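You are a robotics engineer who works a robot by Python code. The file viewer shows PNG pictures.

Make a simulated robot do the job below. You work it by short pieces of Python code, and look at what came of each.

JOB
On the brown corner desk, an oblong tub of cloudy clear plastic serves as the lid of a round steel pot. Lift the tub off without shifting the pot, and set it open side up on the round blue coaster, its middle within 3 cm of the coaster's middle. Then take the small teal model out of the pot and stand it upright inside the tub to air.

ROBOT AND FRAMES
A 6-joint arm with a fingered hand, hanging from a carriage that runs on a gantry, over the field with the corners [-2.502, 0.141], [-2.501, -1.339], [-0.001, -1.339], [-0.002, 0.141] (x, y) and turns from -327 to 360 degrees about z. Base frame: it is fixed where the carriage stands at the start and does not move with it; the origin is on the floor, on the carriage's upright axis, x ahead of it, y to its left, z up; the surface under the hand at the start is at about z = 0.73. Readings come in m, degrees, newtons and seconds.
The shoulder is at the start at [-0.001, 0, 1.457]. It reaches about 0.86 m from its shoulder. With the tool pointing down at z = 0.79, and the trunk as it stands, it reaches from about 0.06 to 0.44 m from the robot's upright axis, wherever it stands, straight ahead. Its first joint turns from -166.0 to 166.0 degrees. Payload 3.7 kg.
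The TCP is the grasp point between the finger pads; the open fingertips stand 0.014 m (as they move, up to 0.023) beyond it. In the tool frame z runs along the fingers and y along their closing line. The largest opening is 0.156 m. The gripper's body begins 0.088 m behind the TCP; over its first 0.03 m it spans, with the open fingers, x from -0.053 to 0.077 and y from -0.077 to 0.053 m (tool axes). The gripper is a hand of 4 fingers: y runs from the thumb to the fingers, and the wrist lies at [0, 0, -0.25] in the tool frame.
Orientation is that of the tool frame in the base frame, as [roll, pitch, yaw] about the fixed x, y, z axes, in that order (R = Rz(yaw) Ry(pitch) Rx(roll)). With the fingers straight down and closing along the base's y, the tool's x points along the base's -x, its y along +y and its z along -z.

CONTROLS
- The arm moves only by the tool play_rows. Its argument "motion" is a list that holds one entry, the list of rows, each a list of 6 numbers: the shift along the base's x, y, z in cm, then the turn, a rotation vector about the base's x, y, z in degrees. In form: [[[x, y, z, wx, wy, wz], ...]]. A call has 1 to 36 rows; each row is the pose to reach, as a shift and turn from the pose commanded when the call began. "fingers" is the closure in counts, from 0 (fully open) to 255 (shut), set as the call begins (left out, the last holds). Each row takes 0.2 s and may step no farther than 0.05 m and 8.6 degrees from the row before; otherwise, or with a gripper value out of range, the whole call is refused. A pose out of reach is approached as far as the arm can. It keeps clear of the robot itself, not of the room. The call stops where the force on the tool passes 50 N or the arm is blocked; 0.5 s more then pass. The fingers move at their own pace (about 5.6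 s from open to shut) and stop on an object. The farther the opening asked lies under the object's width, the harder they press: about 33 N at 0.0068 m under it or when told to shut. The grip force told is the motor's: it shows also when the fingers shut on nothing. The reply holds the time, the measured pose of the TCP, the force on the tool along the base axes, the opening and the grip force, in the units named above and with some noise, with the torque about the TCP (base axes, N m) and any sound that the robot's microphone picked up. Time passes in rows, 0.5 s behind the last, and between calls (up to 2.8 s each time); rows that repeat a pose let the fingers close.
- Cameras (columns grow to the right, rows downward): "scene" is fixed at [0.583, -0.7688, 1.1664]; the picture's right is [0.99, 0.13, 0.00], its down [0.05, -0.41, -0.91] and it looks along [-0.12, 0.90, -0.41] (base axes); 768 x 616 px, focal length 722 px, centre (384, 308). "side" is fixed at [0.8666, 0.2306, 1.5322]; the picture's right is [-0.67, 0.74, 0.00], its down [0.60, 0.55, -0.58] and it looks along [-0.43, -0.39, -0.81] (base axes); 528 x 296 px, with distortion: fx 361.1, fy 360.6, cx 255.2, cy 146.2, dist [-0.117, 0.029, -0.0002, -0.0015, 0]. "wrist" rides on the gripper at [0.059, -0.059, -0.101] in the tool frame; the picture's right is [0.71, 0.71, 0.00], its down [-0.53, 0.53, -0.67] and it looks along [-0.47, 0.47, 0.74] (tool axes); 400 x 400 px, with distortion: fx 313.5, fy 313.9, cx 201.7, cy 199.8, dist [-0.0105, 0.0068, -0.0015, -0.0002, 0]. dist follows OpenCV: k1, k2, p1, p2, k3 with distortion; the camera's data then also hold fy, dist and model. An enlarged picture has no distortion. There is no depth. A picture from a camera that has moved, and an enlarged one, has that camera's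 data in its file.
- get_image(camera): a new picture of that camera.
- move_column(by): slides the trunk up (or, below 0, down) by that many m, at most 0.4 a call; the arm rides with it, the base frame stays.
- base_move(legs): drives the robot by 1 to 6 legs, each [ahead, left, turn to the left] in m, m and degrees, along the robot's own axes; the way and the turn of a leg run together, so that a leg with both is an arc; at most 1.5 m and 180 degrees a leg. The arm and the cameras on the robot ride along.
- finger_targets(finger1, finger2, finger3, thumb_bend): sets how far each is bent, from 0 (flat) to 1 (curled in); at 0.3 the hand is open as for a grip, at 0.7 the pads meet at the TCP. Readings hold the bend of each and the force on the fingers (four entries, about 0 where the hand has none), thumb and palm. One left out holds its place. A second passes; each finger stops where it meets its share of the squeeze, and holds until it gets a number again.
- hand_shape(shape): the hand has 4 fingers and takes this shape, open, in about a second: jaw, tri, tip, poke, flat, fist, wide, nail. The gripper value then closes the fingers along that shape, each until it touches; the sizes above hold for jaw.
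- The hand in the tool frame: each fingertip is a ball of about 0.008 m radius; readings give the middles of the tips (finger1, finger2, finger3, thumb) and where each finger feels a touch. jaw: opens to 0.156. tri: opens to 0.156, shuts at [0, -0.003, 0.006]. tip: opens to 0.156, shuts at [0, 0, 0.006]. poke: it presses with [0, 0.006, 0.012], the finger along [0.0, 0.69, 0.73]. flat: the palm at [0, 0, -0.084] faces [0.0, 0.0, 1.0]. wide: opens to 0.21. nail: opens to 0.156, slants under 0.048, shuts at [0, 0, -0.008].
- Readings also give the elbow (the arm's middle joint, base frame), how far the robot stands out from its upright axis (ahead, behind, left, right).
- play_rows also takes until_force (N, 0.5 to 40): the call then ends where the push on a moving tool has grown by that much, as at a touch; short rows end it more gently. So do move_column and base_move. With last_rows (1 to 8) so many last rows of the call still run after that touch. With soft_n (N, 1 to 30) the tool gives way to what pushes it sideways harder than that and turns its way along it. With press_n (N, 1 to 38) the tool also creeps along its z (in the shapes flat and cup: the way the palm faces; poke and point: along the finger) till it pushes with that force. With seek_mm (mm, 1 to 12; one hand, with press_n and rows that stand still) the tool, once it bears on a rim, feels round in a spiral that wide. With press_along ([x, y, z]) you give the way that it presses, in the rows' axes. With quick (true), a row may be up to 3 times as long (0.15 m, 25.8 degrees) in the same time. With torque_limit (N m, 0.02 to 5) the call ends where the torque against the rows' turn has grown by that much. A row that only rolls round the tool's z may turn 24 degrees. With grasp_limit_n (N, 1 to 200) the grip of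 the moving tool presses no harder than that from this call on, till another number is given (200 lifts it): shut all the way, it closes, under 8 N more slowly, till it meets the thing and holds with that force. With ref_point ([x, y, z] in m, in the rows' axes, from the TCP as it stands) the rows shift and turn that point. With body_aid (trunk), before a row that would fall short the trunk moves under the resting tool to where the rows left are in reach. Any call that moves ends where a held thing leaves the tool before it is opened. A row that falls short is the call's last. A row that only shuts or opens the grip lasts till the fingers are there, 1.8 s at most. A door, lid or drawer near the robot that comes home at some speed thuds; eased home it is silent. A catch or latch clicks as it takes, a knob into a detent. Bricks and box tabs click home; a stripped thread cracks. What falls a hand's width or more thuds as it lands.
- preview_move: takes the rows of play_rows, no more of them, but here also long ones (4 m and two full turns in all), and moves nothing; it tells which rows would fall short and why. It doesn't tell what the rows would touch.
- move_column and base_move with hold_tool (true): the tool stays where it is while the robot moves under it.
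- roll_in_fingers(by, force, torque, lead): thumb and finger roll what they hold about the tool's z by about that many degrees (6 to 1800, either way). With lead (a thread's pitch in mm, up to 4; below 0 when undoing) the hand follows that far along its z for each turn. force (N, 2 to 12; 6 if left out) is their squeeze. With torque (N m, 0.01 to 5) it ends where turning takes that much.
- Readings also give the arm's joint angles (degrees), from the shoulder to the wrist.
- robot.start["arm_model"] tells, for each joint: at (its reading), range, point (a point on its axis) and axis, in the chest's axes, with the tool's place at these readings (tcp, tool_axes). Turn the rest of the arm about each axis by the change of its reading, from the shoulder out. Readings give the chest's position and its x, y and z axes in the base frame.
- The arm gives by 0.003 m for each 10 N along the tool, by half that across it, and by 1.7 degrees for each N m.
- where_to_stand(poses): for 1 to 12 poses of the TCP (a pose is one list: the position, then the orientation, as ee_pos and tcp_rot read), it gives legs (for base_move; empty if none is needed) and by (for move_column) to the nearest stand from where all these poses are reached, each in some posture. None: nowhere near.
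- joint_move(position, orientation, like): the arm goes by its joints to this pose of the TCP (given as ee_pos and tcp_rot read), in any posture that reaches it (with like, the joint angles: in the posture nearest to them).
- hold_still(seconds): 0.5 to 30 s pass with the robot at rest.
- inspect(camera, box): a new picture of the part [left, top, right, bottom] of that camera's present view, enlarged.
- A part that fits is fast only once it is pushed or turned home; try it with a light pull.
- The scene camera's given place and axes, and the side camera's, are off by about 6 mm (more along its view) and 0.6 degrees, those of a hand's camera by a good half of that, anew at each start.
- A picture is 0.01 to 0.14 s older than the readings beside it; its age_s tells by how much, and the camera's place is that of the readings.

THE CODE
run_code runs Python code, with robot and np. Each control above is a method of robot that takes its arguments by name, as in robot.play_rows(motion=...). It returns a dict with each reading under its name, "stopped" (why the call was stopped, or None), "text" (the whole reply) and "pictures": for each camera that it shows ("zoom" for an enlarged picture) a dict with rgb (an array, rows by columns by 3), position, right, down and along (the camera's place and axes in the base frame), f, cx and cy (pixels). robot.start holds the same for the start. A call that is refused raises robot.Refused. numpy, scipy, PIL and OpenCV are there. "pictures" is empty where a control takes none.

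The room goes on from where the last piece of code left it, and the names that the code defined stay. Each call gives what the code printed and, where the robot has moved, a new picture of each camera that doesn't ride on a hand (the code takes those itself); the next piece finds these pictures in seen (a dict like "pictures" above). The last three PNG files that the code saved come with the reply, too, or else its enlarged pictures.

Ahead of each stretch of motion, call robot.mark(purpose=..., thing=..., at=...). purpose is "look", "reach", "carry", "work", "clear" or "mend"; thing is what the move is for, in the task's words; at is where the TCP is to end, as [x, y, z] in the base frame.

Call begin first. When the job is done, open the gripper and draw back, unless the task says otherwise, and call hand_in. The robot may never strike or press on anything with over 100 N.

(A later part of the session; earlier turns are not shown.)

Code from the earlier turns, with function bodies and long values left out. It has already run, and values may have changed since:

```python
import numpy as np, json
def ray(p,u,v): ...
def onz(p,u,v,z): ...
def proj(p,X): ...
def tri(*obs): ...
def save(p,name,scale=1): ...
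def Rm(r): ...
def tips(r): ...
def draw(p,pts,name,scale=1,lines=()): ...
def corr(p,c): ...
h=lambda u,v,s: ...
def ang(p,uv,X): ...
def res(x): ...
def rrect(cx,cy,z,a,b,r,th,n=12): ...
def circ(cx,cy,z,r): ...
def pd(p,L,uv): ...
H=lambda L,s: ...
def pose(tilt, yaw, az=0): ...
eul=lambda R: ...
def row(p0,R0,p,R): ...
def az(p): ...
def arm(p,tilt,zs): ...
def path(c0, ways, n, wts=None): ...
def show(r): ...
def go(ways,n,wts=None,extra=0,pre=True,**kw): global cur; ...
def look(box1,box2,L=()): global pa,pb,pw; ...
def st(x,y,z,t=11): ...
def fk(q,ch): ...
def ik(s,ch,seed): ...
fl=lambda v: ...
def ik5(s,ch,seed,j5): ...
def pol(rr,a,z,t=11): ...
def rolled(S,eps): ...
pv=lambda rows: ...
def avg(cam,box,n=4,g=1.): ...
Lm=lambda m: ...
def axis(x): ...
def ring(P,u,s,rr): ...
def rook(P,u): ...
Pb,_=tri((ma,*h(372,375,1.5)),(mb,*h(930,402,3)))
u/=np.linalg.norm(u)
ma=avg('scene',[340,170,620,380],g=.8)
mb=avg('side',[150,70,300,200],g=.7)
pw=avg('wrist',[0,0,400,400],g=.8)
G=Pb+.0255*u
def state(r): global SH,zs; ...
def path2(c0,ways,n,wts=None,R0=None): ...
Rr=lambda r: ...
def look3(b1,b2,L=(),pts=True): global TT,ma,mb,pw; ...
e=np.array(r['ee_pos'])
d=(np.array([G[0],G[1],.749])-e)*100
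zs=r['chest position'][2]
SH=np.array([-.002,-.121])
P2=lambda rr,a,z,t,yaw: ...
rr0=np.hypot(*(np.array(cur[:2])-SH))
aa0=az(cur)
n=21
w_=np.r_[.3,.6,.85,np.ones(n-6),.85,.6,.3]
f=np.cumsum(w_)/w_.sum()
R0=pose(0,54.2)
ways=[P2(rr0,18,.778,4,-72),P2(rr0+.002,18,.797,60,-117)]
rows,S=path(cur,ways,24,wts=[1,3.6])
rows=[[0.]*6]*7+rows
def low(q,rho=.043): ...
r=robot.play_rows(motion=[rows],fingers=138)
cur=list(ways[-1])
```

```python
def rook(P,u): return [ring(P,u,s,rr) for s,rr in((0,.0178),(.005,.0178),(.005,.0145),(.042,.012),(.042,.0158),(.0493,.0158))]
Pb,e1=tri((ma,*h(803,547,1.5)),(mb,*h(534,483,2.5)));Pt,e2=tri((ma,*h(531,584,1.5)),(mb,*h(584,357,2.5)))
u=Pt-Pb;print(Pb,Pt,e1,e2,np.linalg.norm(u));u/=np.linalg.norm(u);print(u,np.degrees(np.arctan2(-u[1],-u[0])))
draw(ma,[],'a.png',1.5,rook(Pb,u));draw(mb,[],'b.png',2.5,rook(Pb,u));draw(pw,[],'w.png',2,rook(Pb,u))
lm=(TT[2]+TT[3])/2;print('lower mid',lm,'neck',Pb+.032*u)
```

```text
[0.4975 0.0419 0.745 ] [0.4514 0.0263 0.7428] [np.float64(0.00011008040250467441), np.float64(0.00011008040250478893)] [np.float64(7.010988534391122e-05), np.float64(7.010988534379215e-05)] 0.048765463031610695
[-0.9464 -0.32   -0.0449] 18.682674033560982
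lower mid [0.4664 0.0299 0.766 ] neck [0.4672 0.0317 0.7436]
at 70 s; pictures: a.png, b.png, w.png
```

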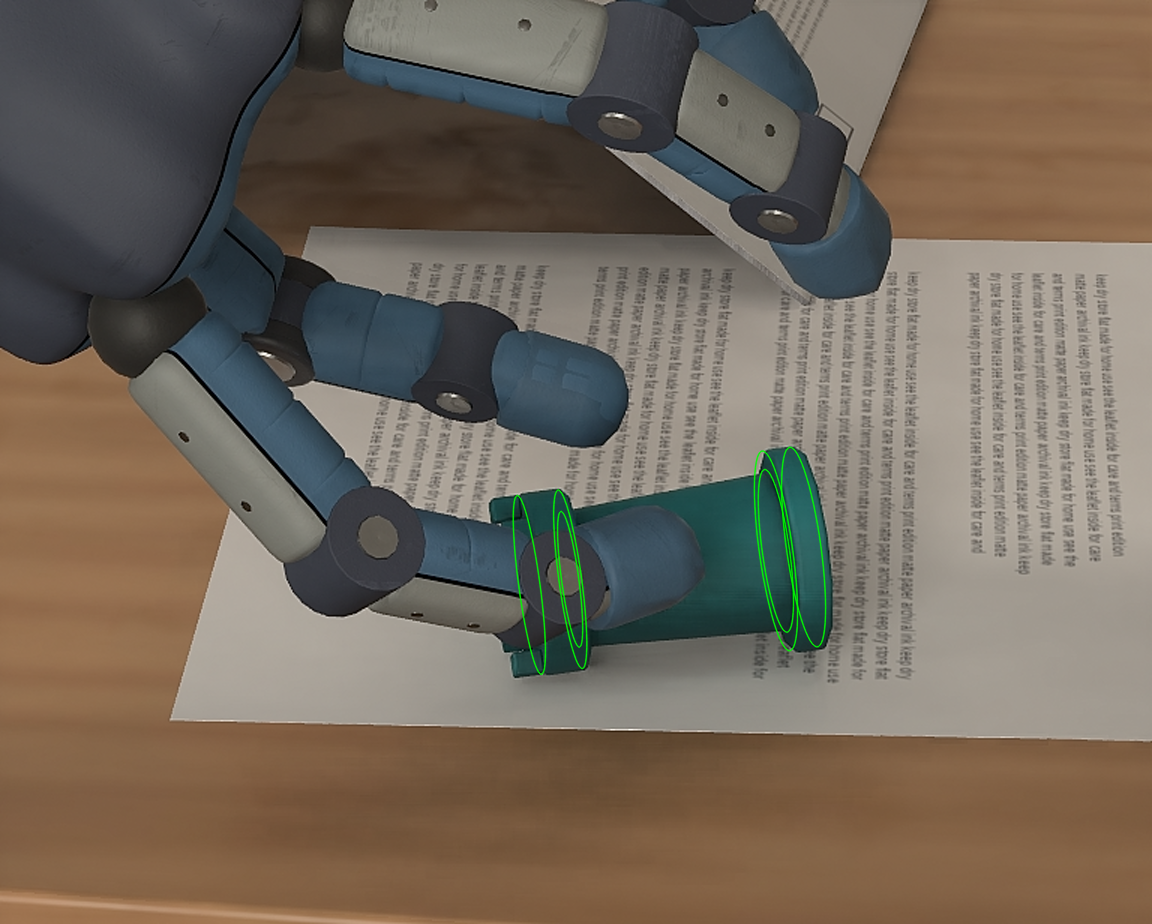

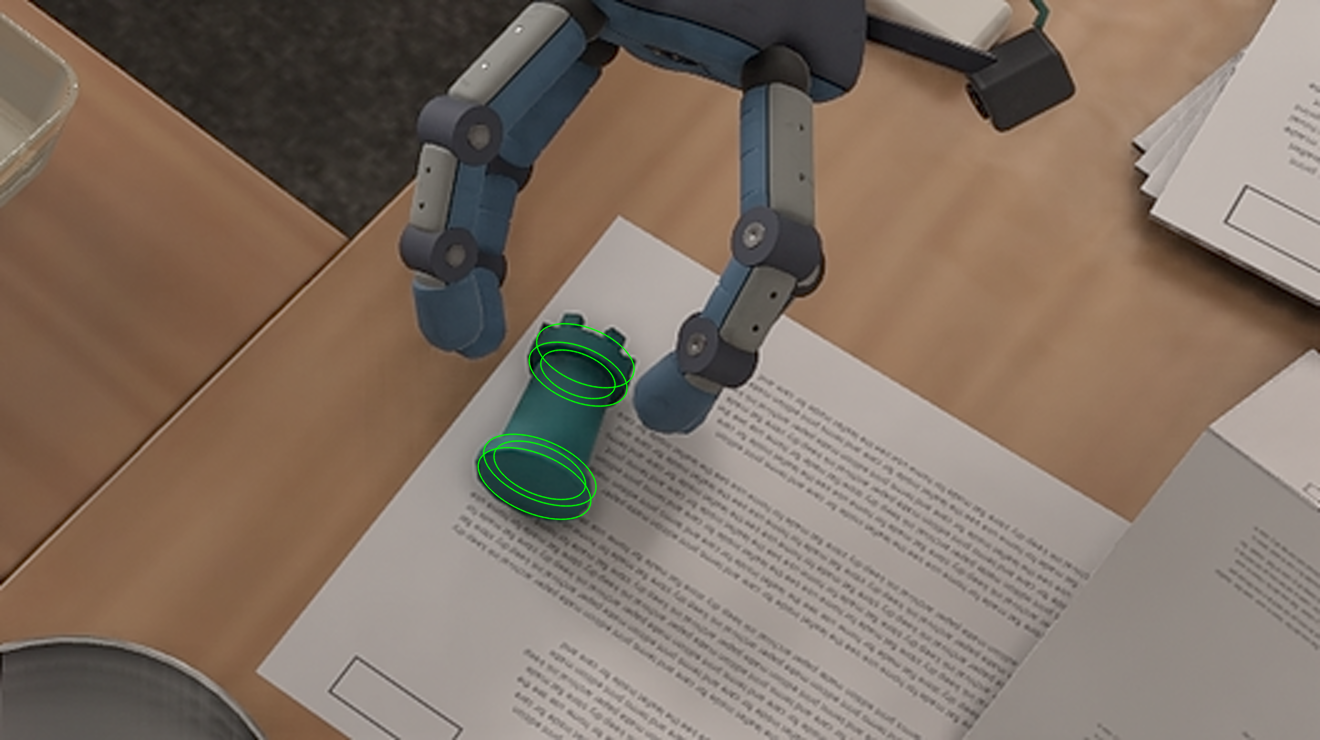

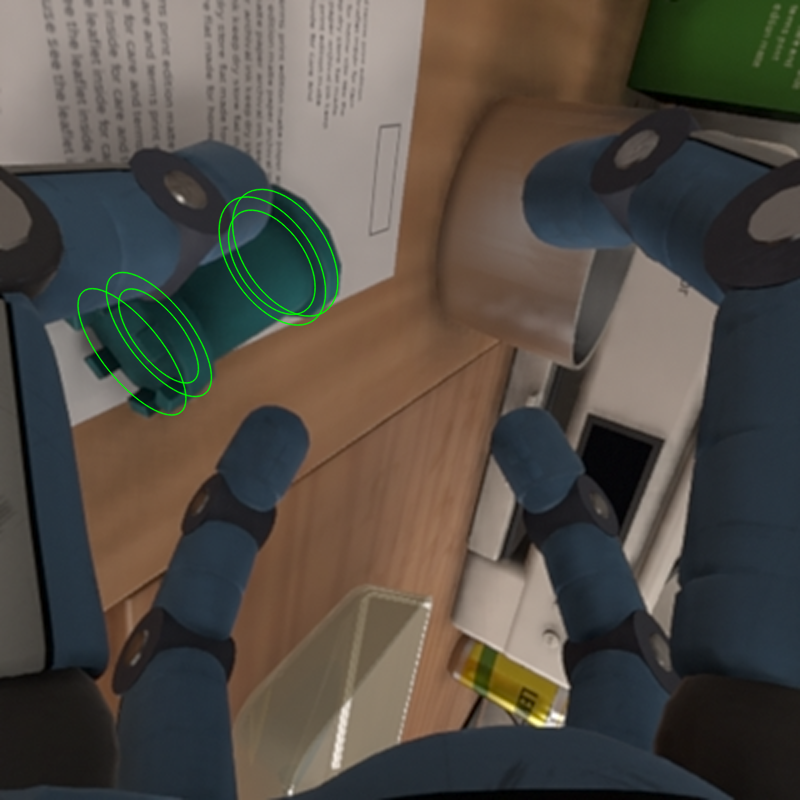

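```python
Rc=Rr(r);c0=list(cur)
tgt=[cur[0]-.0049,cur[1]-.0001,cur[2]-.0372,60,-117]
r=go([[tgt[0],tgt[1],cur[2]-.014,60,-117],tgt],9,fingers=180,until_force=2.5)
look3([290,290,450,410],[250,140,380,230],[ring(Pb,u,0,.0178),ring(Pb,u,.0493,.0158)]);print((TT[2]+TT[3])/2)
```

```text
{'stopped': "stopped in row 9: the force on the tool changed by as much as was asked; the commanded pose now lies on the row's line, as far along as the tool got", 't': 73.1, 'ee_pos': [0.4703, 0.0326, 0.7631], 'tcp_rot': [129.6, -37.5, 81.2], 'contact_force': [-0.1, -0.1, 0.8], 'moment': [-0.08, 0.0, 0.02], 'finger_gap': 0.0459, 'grip_force': 0.1, 'bend': [0.58, 0.59, 0.59, 0.58], 'finger forces': [0.1, 0.0, 1.7, 0.1, 0.1, 0.0], 'fingertips': [[0.031, 0.0002, 0.0061], [-0.0005, 0.0298, 0.0066], [-0.0296, 0.0013, 0.0054], [-0.0004, -0.0313, 0.0065]], 'joint angles': [-18.5, -0.8, 0.0, 77.7, 0.6, -17.3, 45.0], 'chest position': [-0.0022, -0.1209, 1.3226]}
['touch: [-, -, [-0.0508, -0.0051, -0.0051], -]', "joints allow a turn about the tool's z of: [120.0, -210.0]", "stopped in row 9: the force on the tool changed by as much as was asked; the commanded pose now lies on the row's line, as far along as the tool got"]
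[[0.4792 0.0584 0.779 ]
 [0.4923 0.0172 0.7777]
 [0.4719 0.0101 0.7431]
 [0.4581 0.0516 0.7404]]
[0.465  0.0308 0.7418]
at 73 s; pictures: scene, side, a.png, b.png, w.png
```

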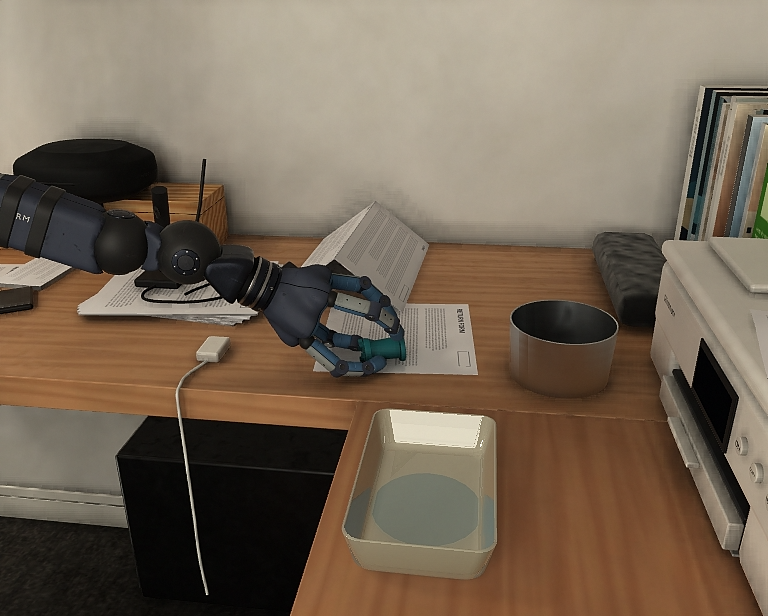

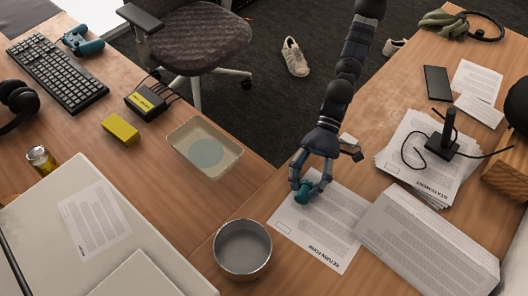

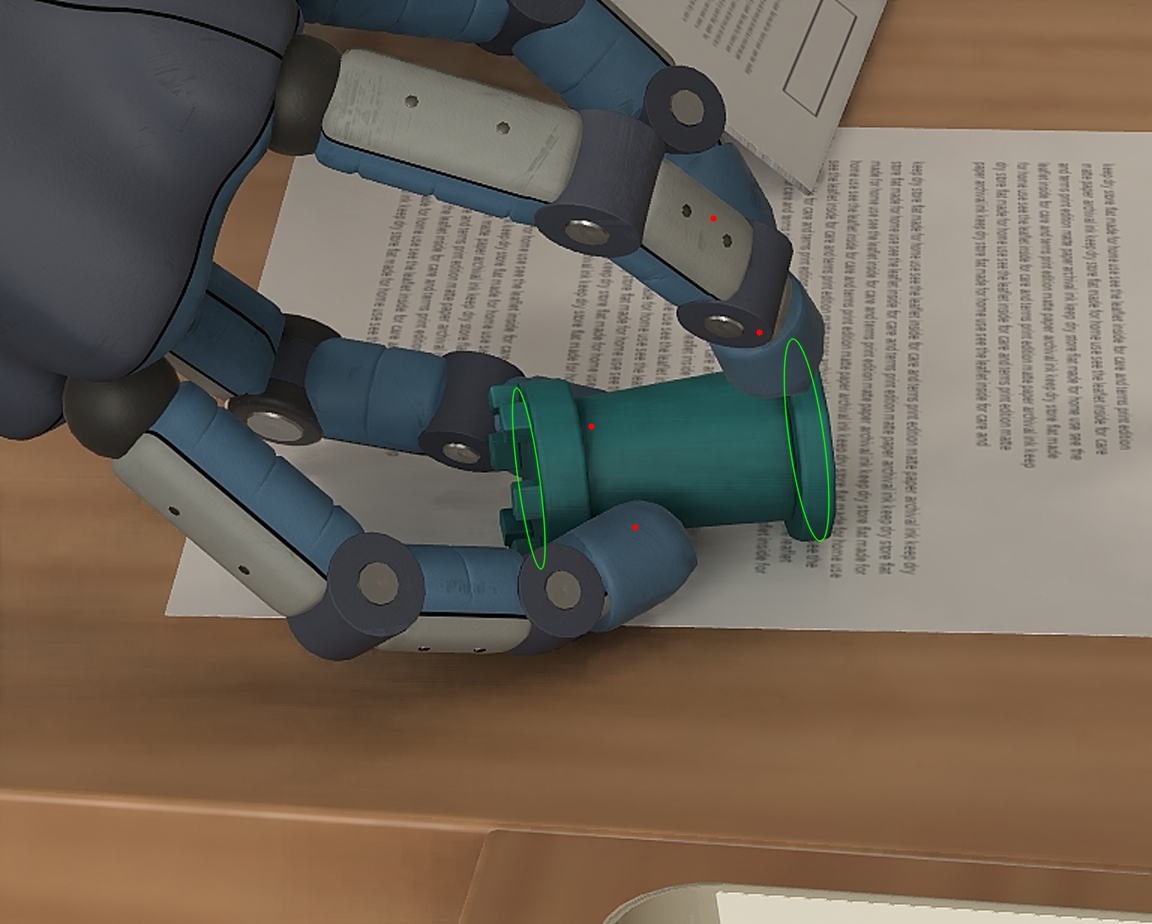

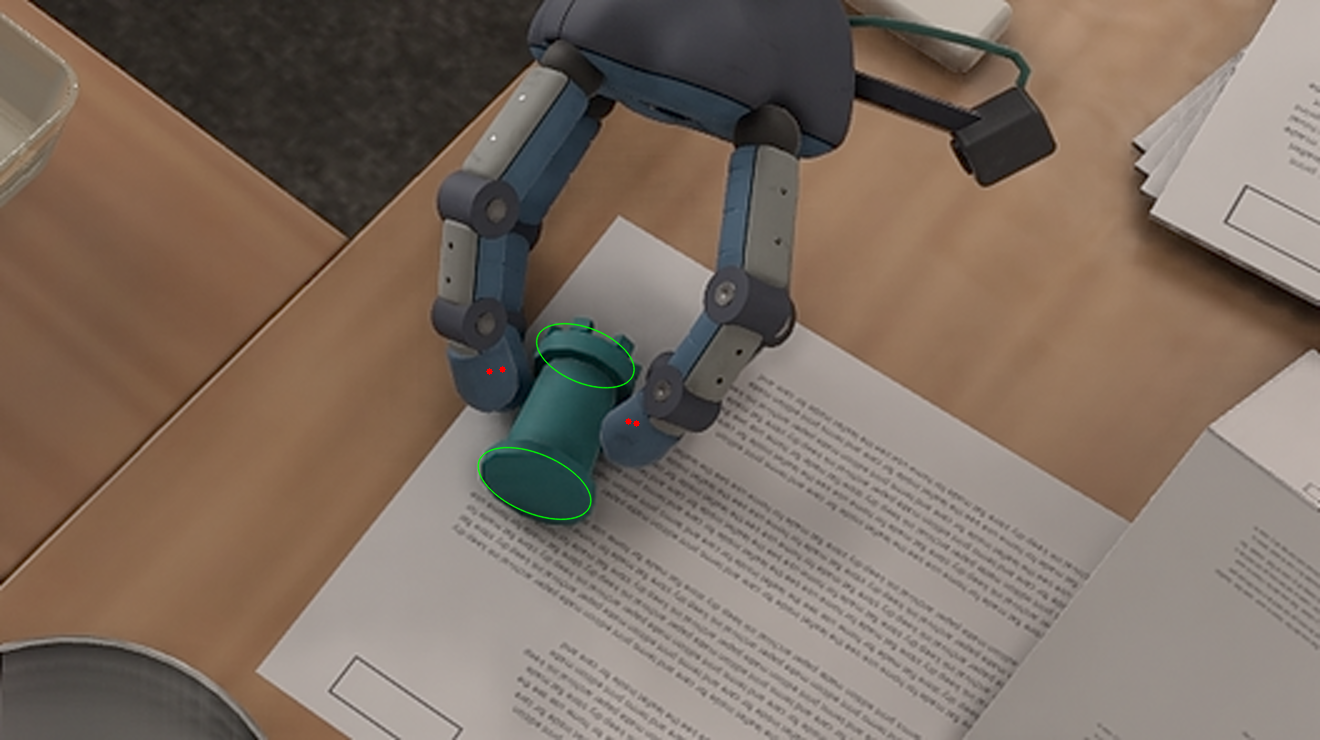

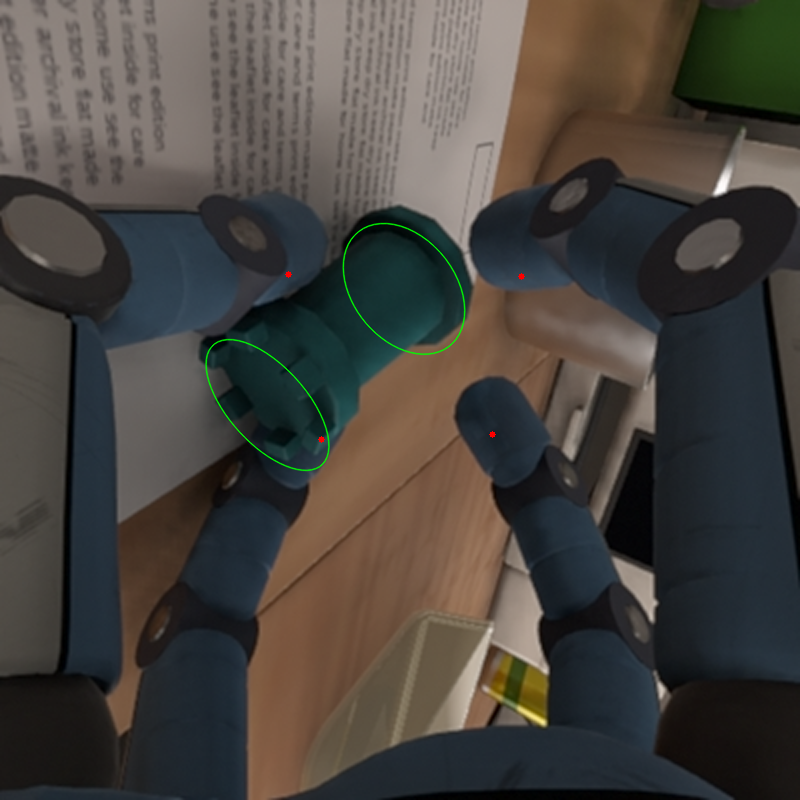

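```python
cur=list(r['ee_pos'])+[60,-117];lm=(TT[2]+TT[3])/2
Ra_=pose(60,-117,az(cur));Rb_=pose(53,-117,az(cur));a_=np.radians(az(cur))
p=lm+(Rb_*Ra_.inv()).apply(np.array(cur[:3])-lm)+[.002*np.cos(a_),.002*np.sin(a_)+.0003,-.003];print(p)
r=go([list(p)+[53,-117]],5,fingers=188,until_force=2.5)
look3([290,290,450,410],[250,140,380,230]);print((TT[2]+TT[3])/2)
```

```text
[0.4746 0.0343 0.7593]
{'stopped': "stopped in row 5: the force on the tool changed by as much as was asked; the commanded pose now lies on the row's line, as far along as the tool got", 't': 74.7, 'ee_pos': [0.4739, 0.036, 0.7586], 'tcp_rot': [135.9, -34.6, 77.5], 'contact_force': [0.2, 0.3, 0.7], 'moment': [-0.04, 0.02, 0.03], 'finger_gap': 0.0406, 'grip_force': 0.0, 'bend': [0.6, 0.59, 0.59, 0.6], 'finger forces': [0.0, 0.1, 0.1, 0.1, 0.0, 0.0], 'fingertips': [[0.0269, 0.0, 0.0054], [0.0001, 0.0293, 0.0064], [-0.029, -0.0004, 0.0057], [0.0002, -0.0284, 0.0058]], 'joint angles': [-18.6, 1.1, 0.0, 79.8, 0.7, -27.2, 44.9], 'chest position': [-0.0023, -0.1209, 1.3226]}
["joints allow a turn about the tool's z of: [120.0, -210.0]", "stopped in row 5: the force on the tool changed by as much as was asked; the commanded pose now lies on the row's line, as far along as the tool got"]
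[[0.4828 0.059  0.7707]
 [0.4969 0.0218 0.7717]
 [0.4729 0.0143 0.7385]
 [0.4609 0.053  0.739 ]]
[0.4669 0.0336 0.7388]
at 75 s; pictures: scene, side, a.png, b.png, w.png
```

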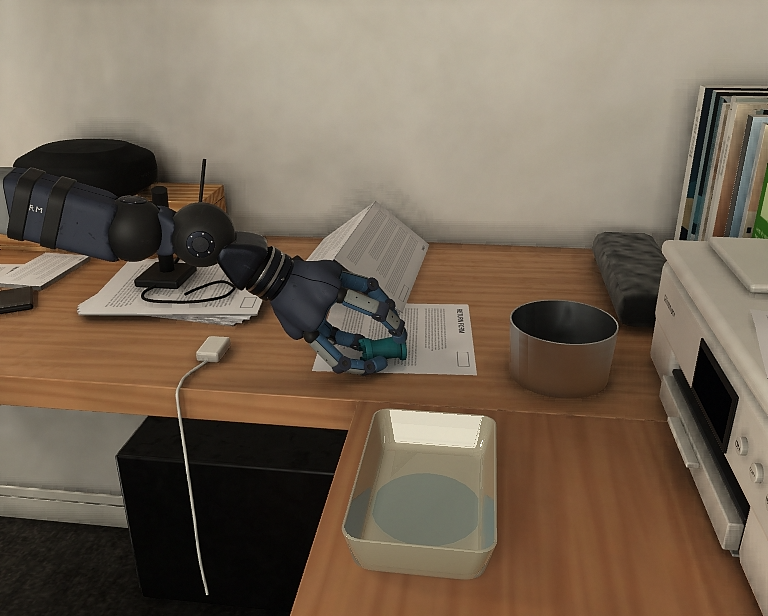

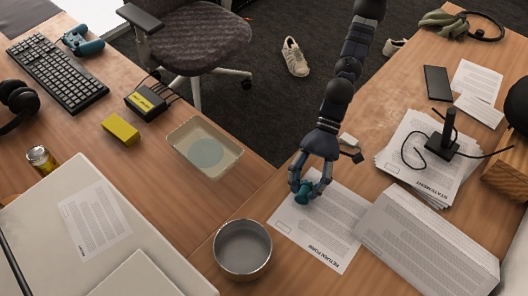

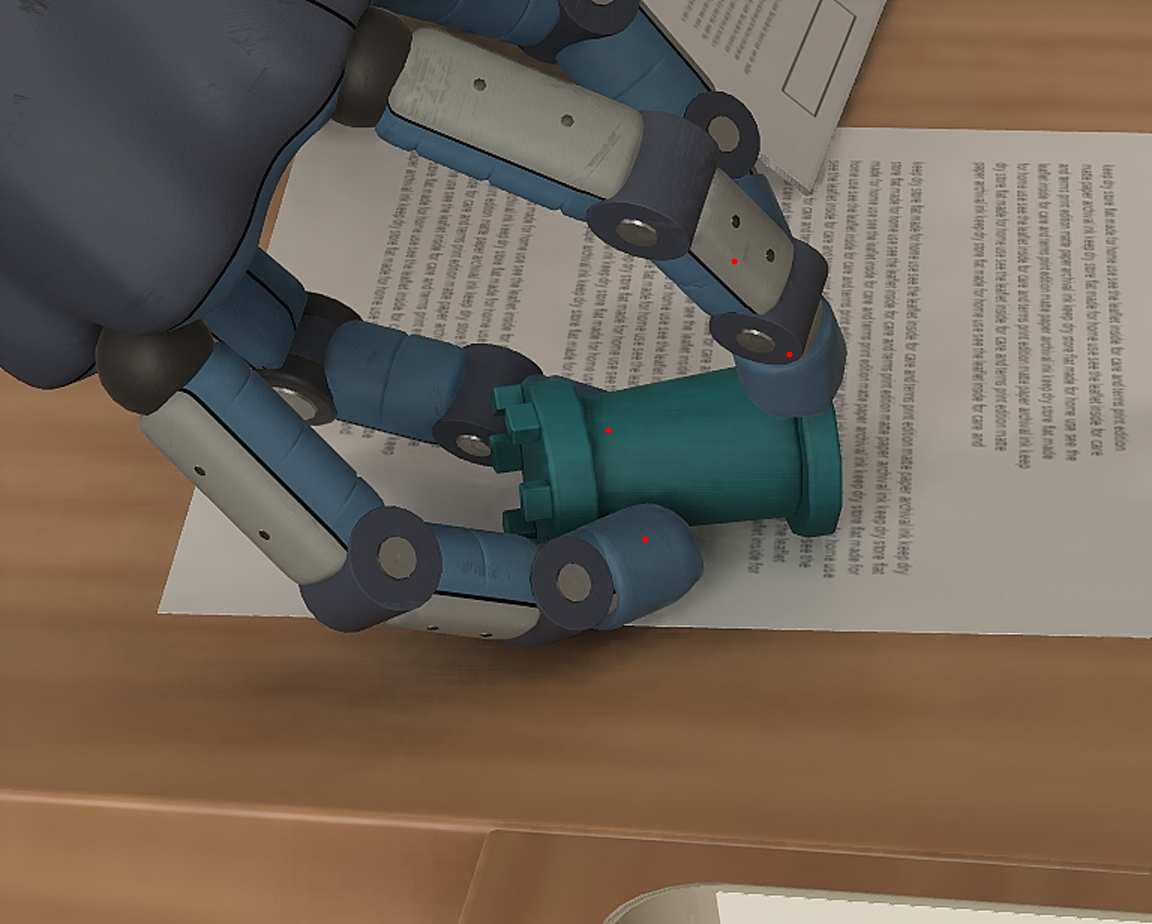

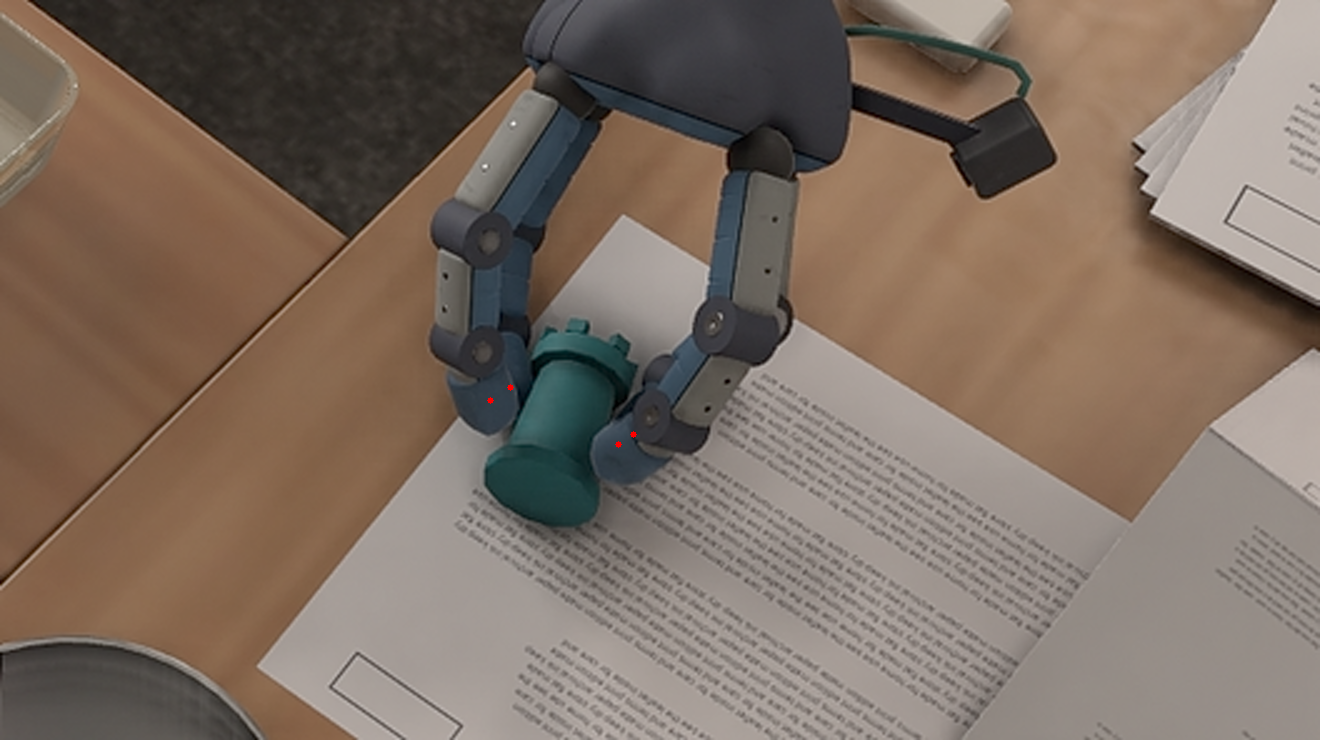

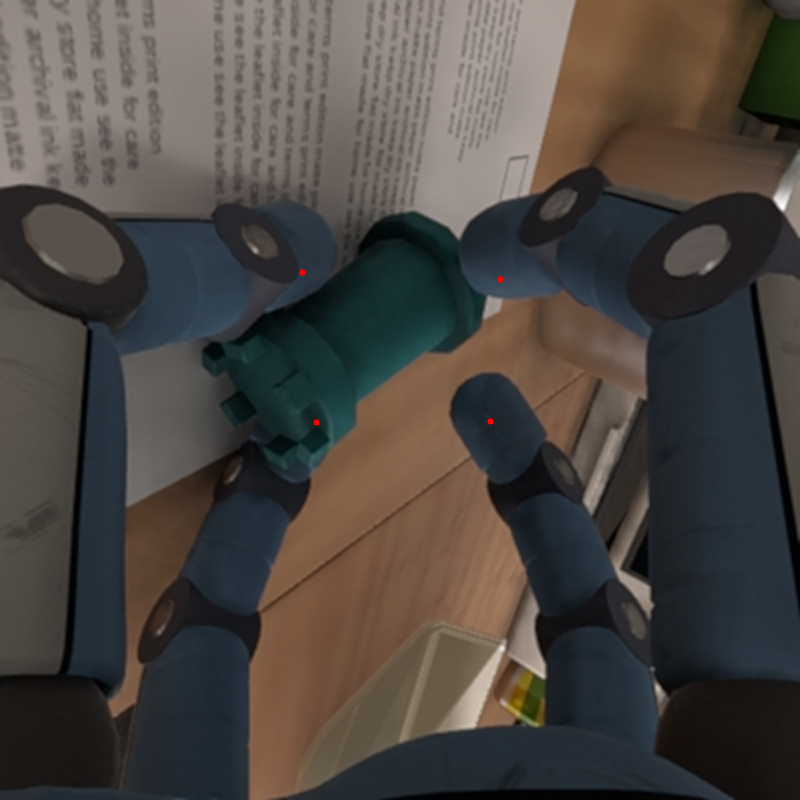

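```python
cur=list(r['ee_pos'])+[53.5,-117]
r=robot.finger_targets(finger1=.625,finger2=.625,finger3=.645,thumb_bend=.645);show(r)
look3([290,290,450,410],[250,140,380,230])
```

```text
{'stopped': None, 't': 76.0, 'ee_pos': [0.4737, 0.0359, 0.7586], 'tcp_rot': [135.8, -34.6, 77.5], 'contact_force': [0.6, 0.6, 1.2], 'moment': [-0.04, -0.03, 0.0], 'finger_gap': 0.0145, 'grip_force': 3.9, 'bend': [0.62, 0.62, 0.59, 0.63], 'finger forces': [0.1, 0.2, 4.1, 0.0, 4.3, 0.0], 'fingertips': [[0.0236, -0.0001, 0.0065], [0.0002, 0.0232, 0.0058], [-0.0273, 0.0022, 0.0088], [-0.0007, -0.0169, 0.0048]], 'joint angles': [-18.7, 1.1, 0.0, 79.8, 0.8, -27.1, 44.9], 'chest position': [-0.0022, -0.121, 1.3226]}
['mean force: [-0.1, 0.2, 0.73]', 'touch: [-, [0.0052, 0.0223, 0.0149], [-0.0271, 0.0003, 0.0018], [-0.0045, -0.0125, 0.0018]]']
[[0.4828 0.0565 0.7681]
 [0.4924 0.0249 0.7686]
 [0.477  0.0149 0.7392]
 [0.4669 0.0457 0.7457]]
at 76 s; pictures: scene, side, a.png, b.png, w.png
```

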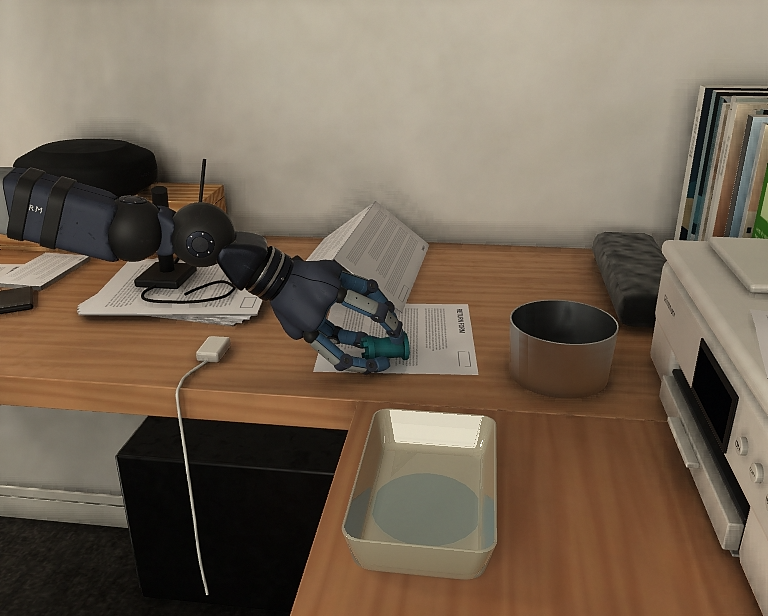

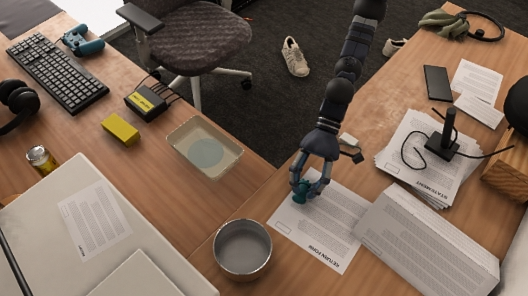

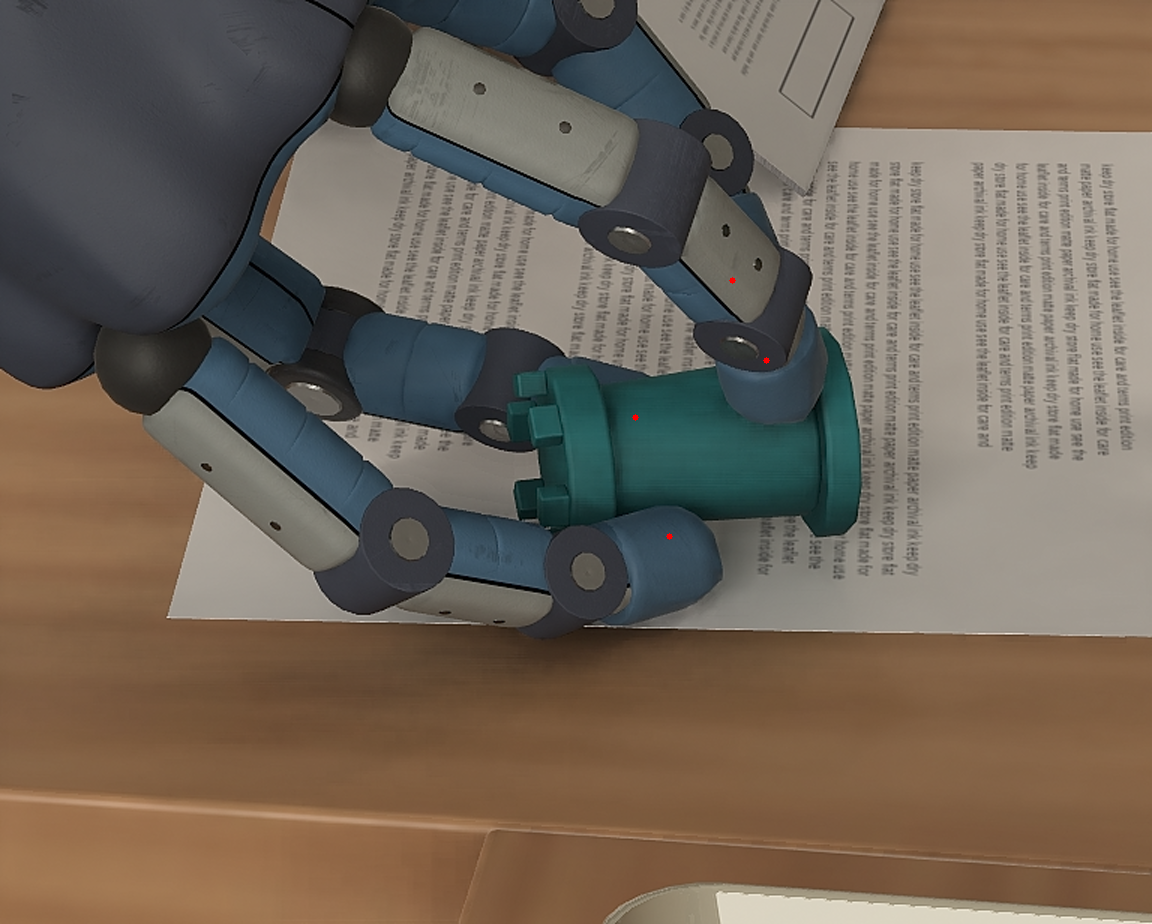

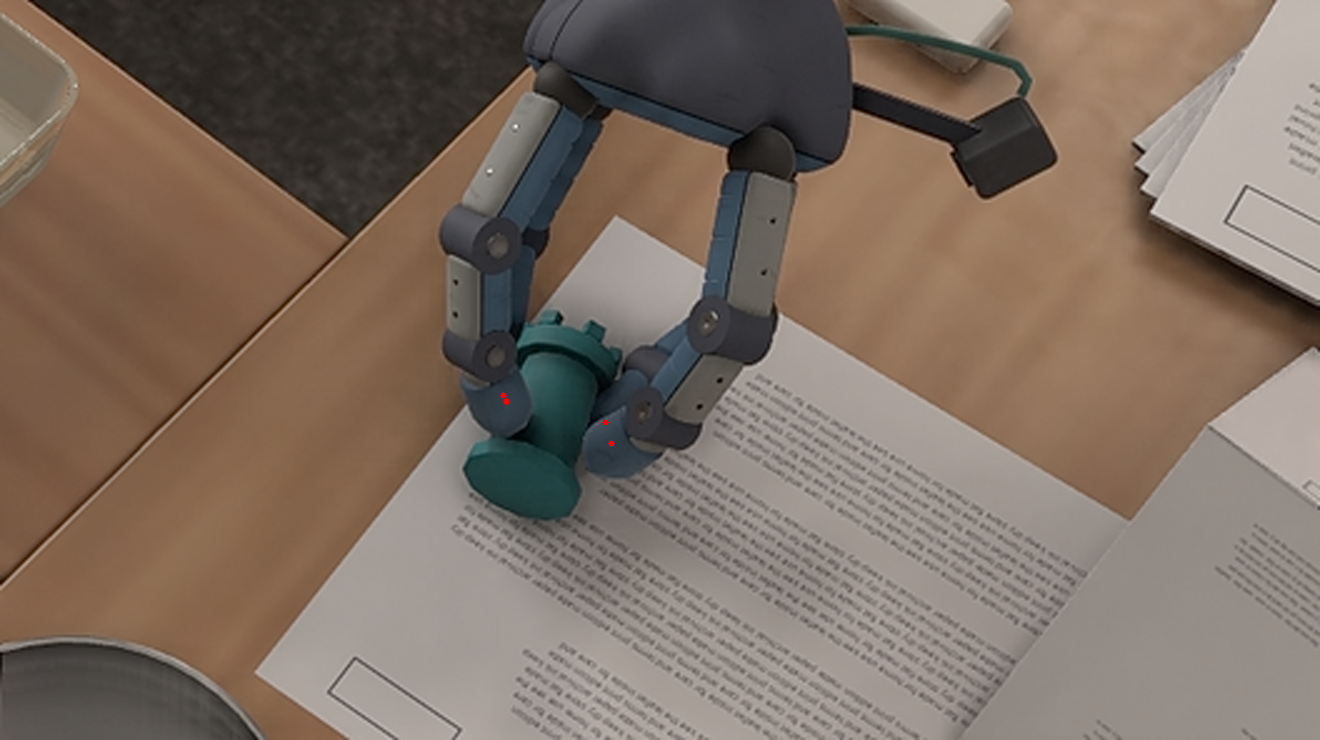

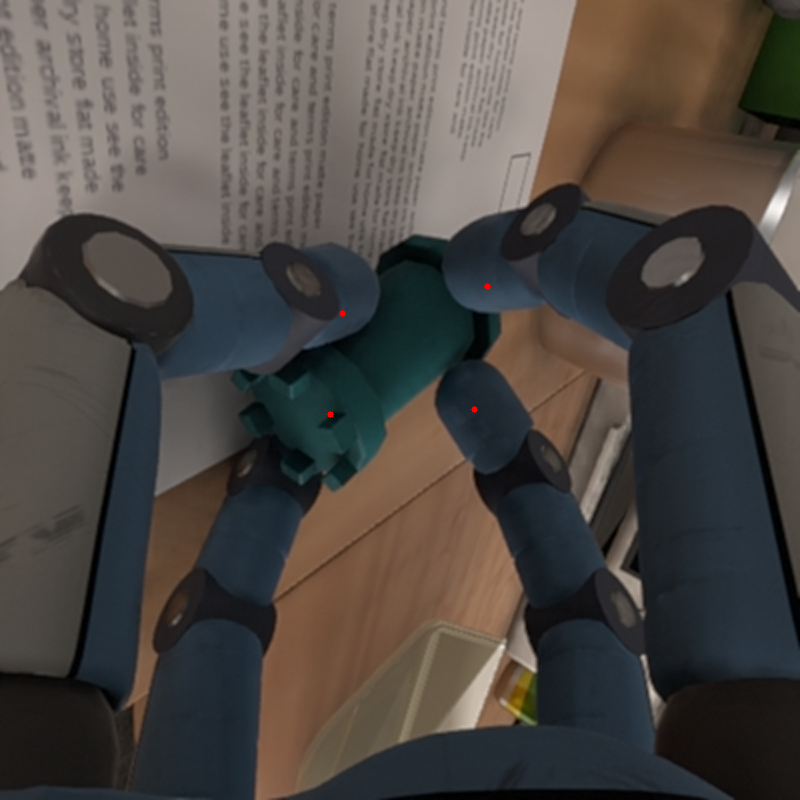

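```python
r=go([[cur[0]+.006,cur[1]+.002,cur[2]+.016,40,-117]],6,grasp_limit_n=30)
assert r['stopped'] is None
r=robot.finger_targets(finger1=.65,finger2=.65,finger3=.66);show(r)
look3([290,270,450,400],[250,140,380,230])
```

```text
{'stopped': 'stopped in row 6: the held thing left the tool; the commanded pose is now the measured one', 't': 77.5, 'ee_pos': [0.4803, 0.037, 0.774], 'tcp_rot': [149.1, -27.2, 70.7], 'contact_force': [0.6, 0.5, 0.3], 'moment': [-0.02, -0.02, 0.0], 'finger_gap': 0.0164, 'grip_force': 0.1, 'bend': [0.62, 0.62, 0.62, 0.64], 'finger forces': [0.0, 0.0, 0.1, 0.0, 0.0, 0.0], 'fingertips': [[0.0236, -0.0001, 0.0065], [0.0, 0.0245, 0.0055], [-0.0223, -0.0043, 0.0079], [-0.0005, -0.0205, 0.0056]], 'joint angles': [-18.2, 7.4, 0.0, 84.9, 0.2, -52.1, 45.0], 'chest position': [-0.0024, -0.121, 1.3226]}
["joints allow a turn about the tool's z of: [120.0, -210.0]", 'stopped in row 6: the held thing left the tool; the commanded pose is now the measured one']
Traceback (most recent call last):
  File "code42", line 2, in <module>
    assert r['stopped'] is None
           ^^^^^^^^^^^^^^^^^^^^
AssertionError
at 78 s; pictures: scene, side
```

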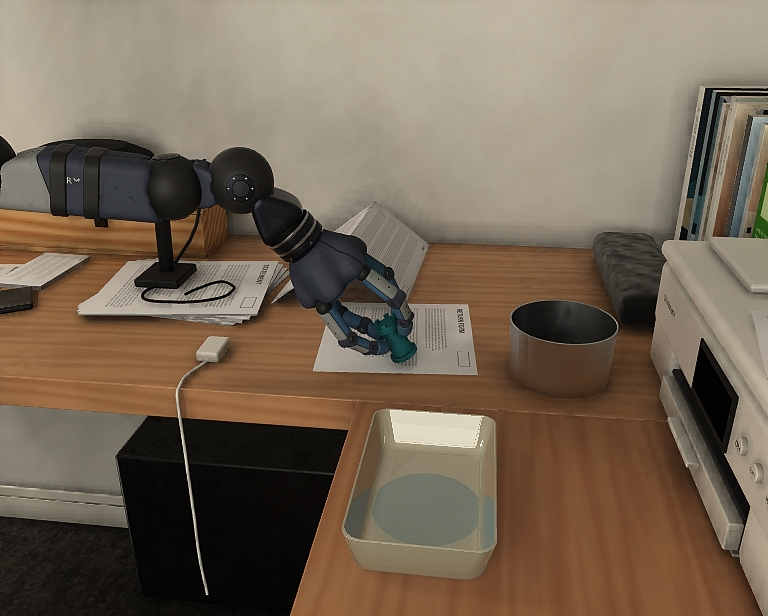

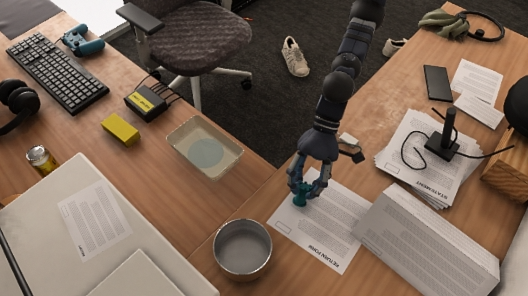

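```python
look3([310,270,460,390],[260,150,370,230])
```

```text
[[0.4912 0.0582 0.7798]
 [0.5016 0.0257 0.781 ]
 [0.4754 0.022  0.7558]
 [0.4686 0.0481 0.7601]]
at 78 s; pictures: a.png, b.png, w.png
```

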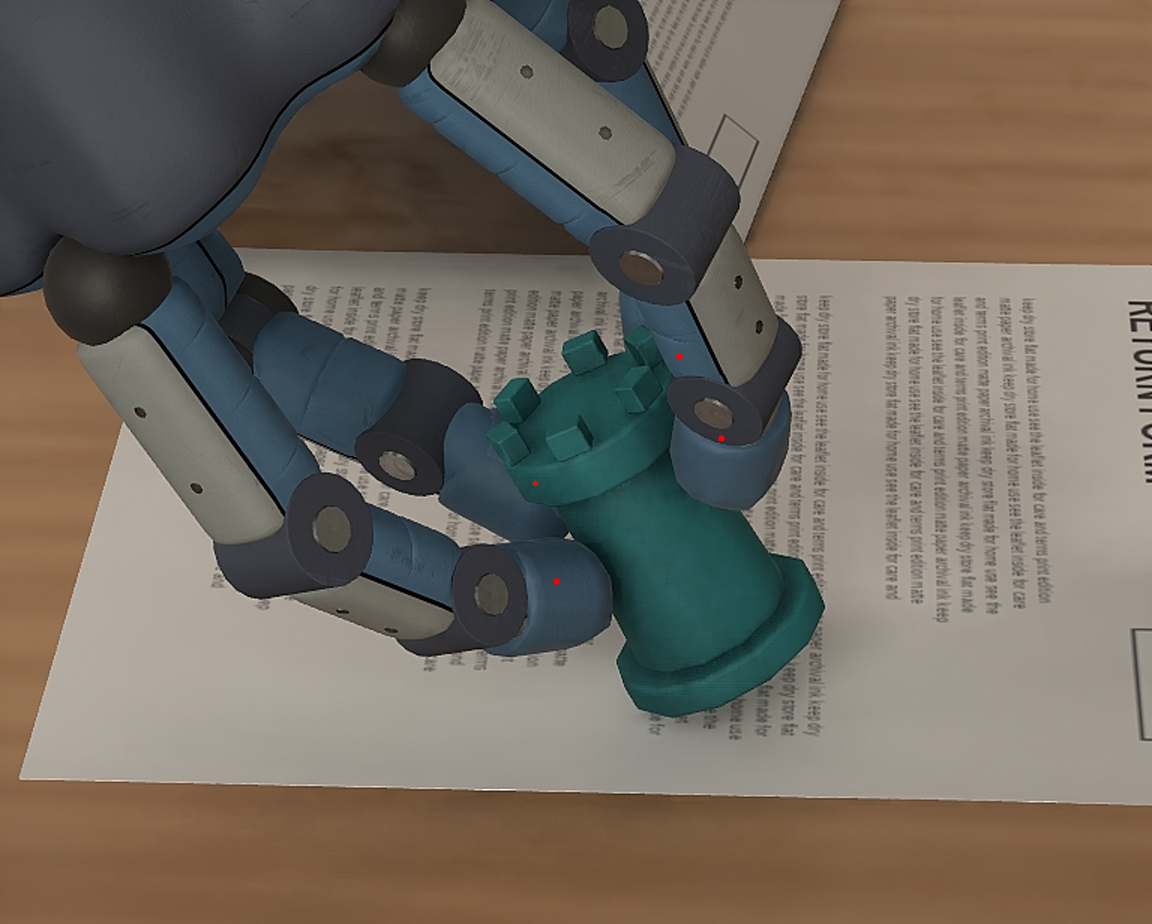

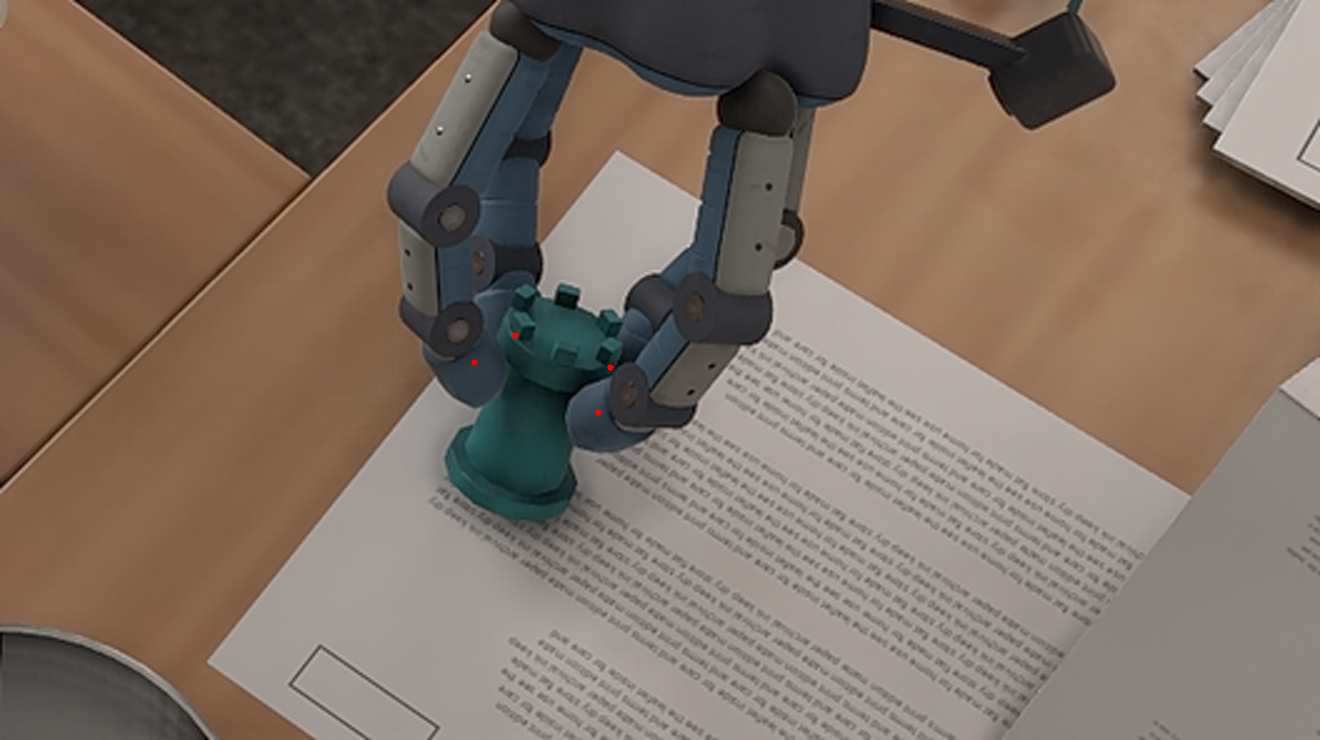

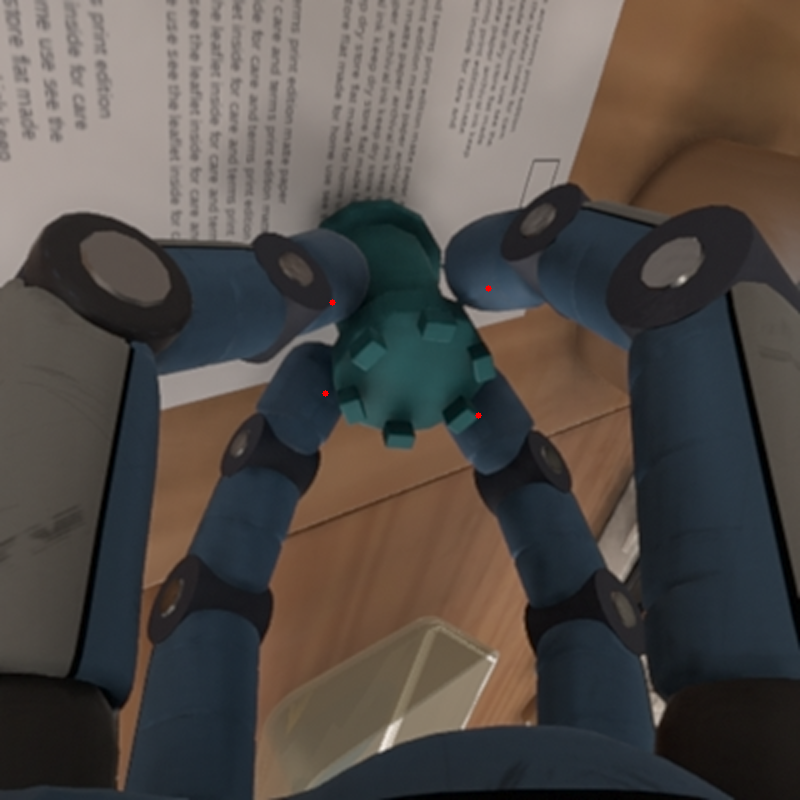

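```python
cur=list(r['ee_pos'])+[40,-117]
r=robot.play_rows(motion=[[[0]*6]*4],fingers=255,grasp_limit_n=10);show(r)
look3([310,270,460,390],[260,150,370,230])
```

```text
{'stopped': None, 't': 79.1, 'ee_pos': [0.4804, 0.037, 0.7739], 'tcp_rot': [149.1, -27.2, 70.7], 'contact_force': [-0.4, 0.5, 0.5], 'moment': [0.01, 0.0, 0.02], 'finger_gap': 0.019, 'grip_force': 7.0, 'bend': [0.64, 0.64, 0.67, 0.66], 'finger forces': [5.9, 6.1, 6.4, 0.1, 5.4, 0.0], 'fingertips': [[0.021, -0.0007, 0.0064], [-0.0002, 0.0205, 0.0058], [-0.0154, -0.0007, 0.0064], [-0.0001, -0.0152, 0.0066]], 'joint angles': [-18.2, 7.4, 0.0, 84.9, 0.2, -52.0, 45.0], 'chest position': [-0.0024, -0.1209, 1.3226]}
['mean force: [0.15, -0.24, -0.02]', 'touch: [[0.0158, 0.001, 0.0058], [0.0013, 0.0136, 0.0061], [-0.0083, 0.0, 0.007], [0.0015, -0.0095, 0.006]]', "joints allow a turn about the tool's z of: [120.0, -210.0]"]
[[0.49   0.0563 0.7783]
 [0.4989 0.0276 0.7787]
 [0.4793 0.0257 0.7617]
 [0.4733 0.0459 0.7619]]
at 79 s; pictures: scene, side, a.png, b.png, w.png
```

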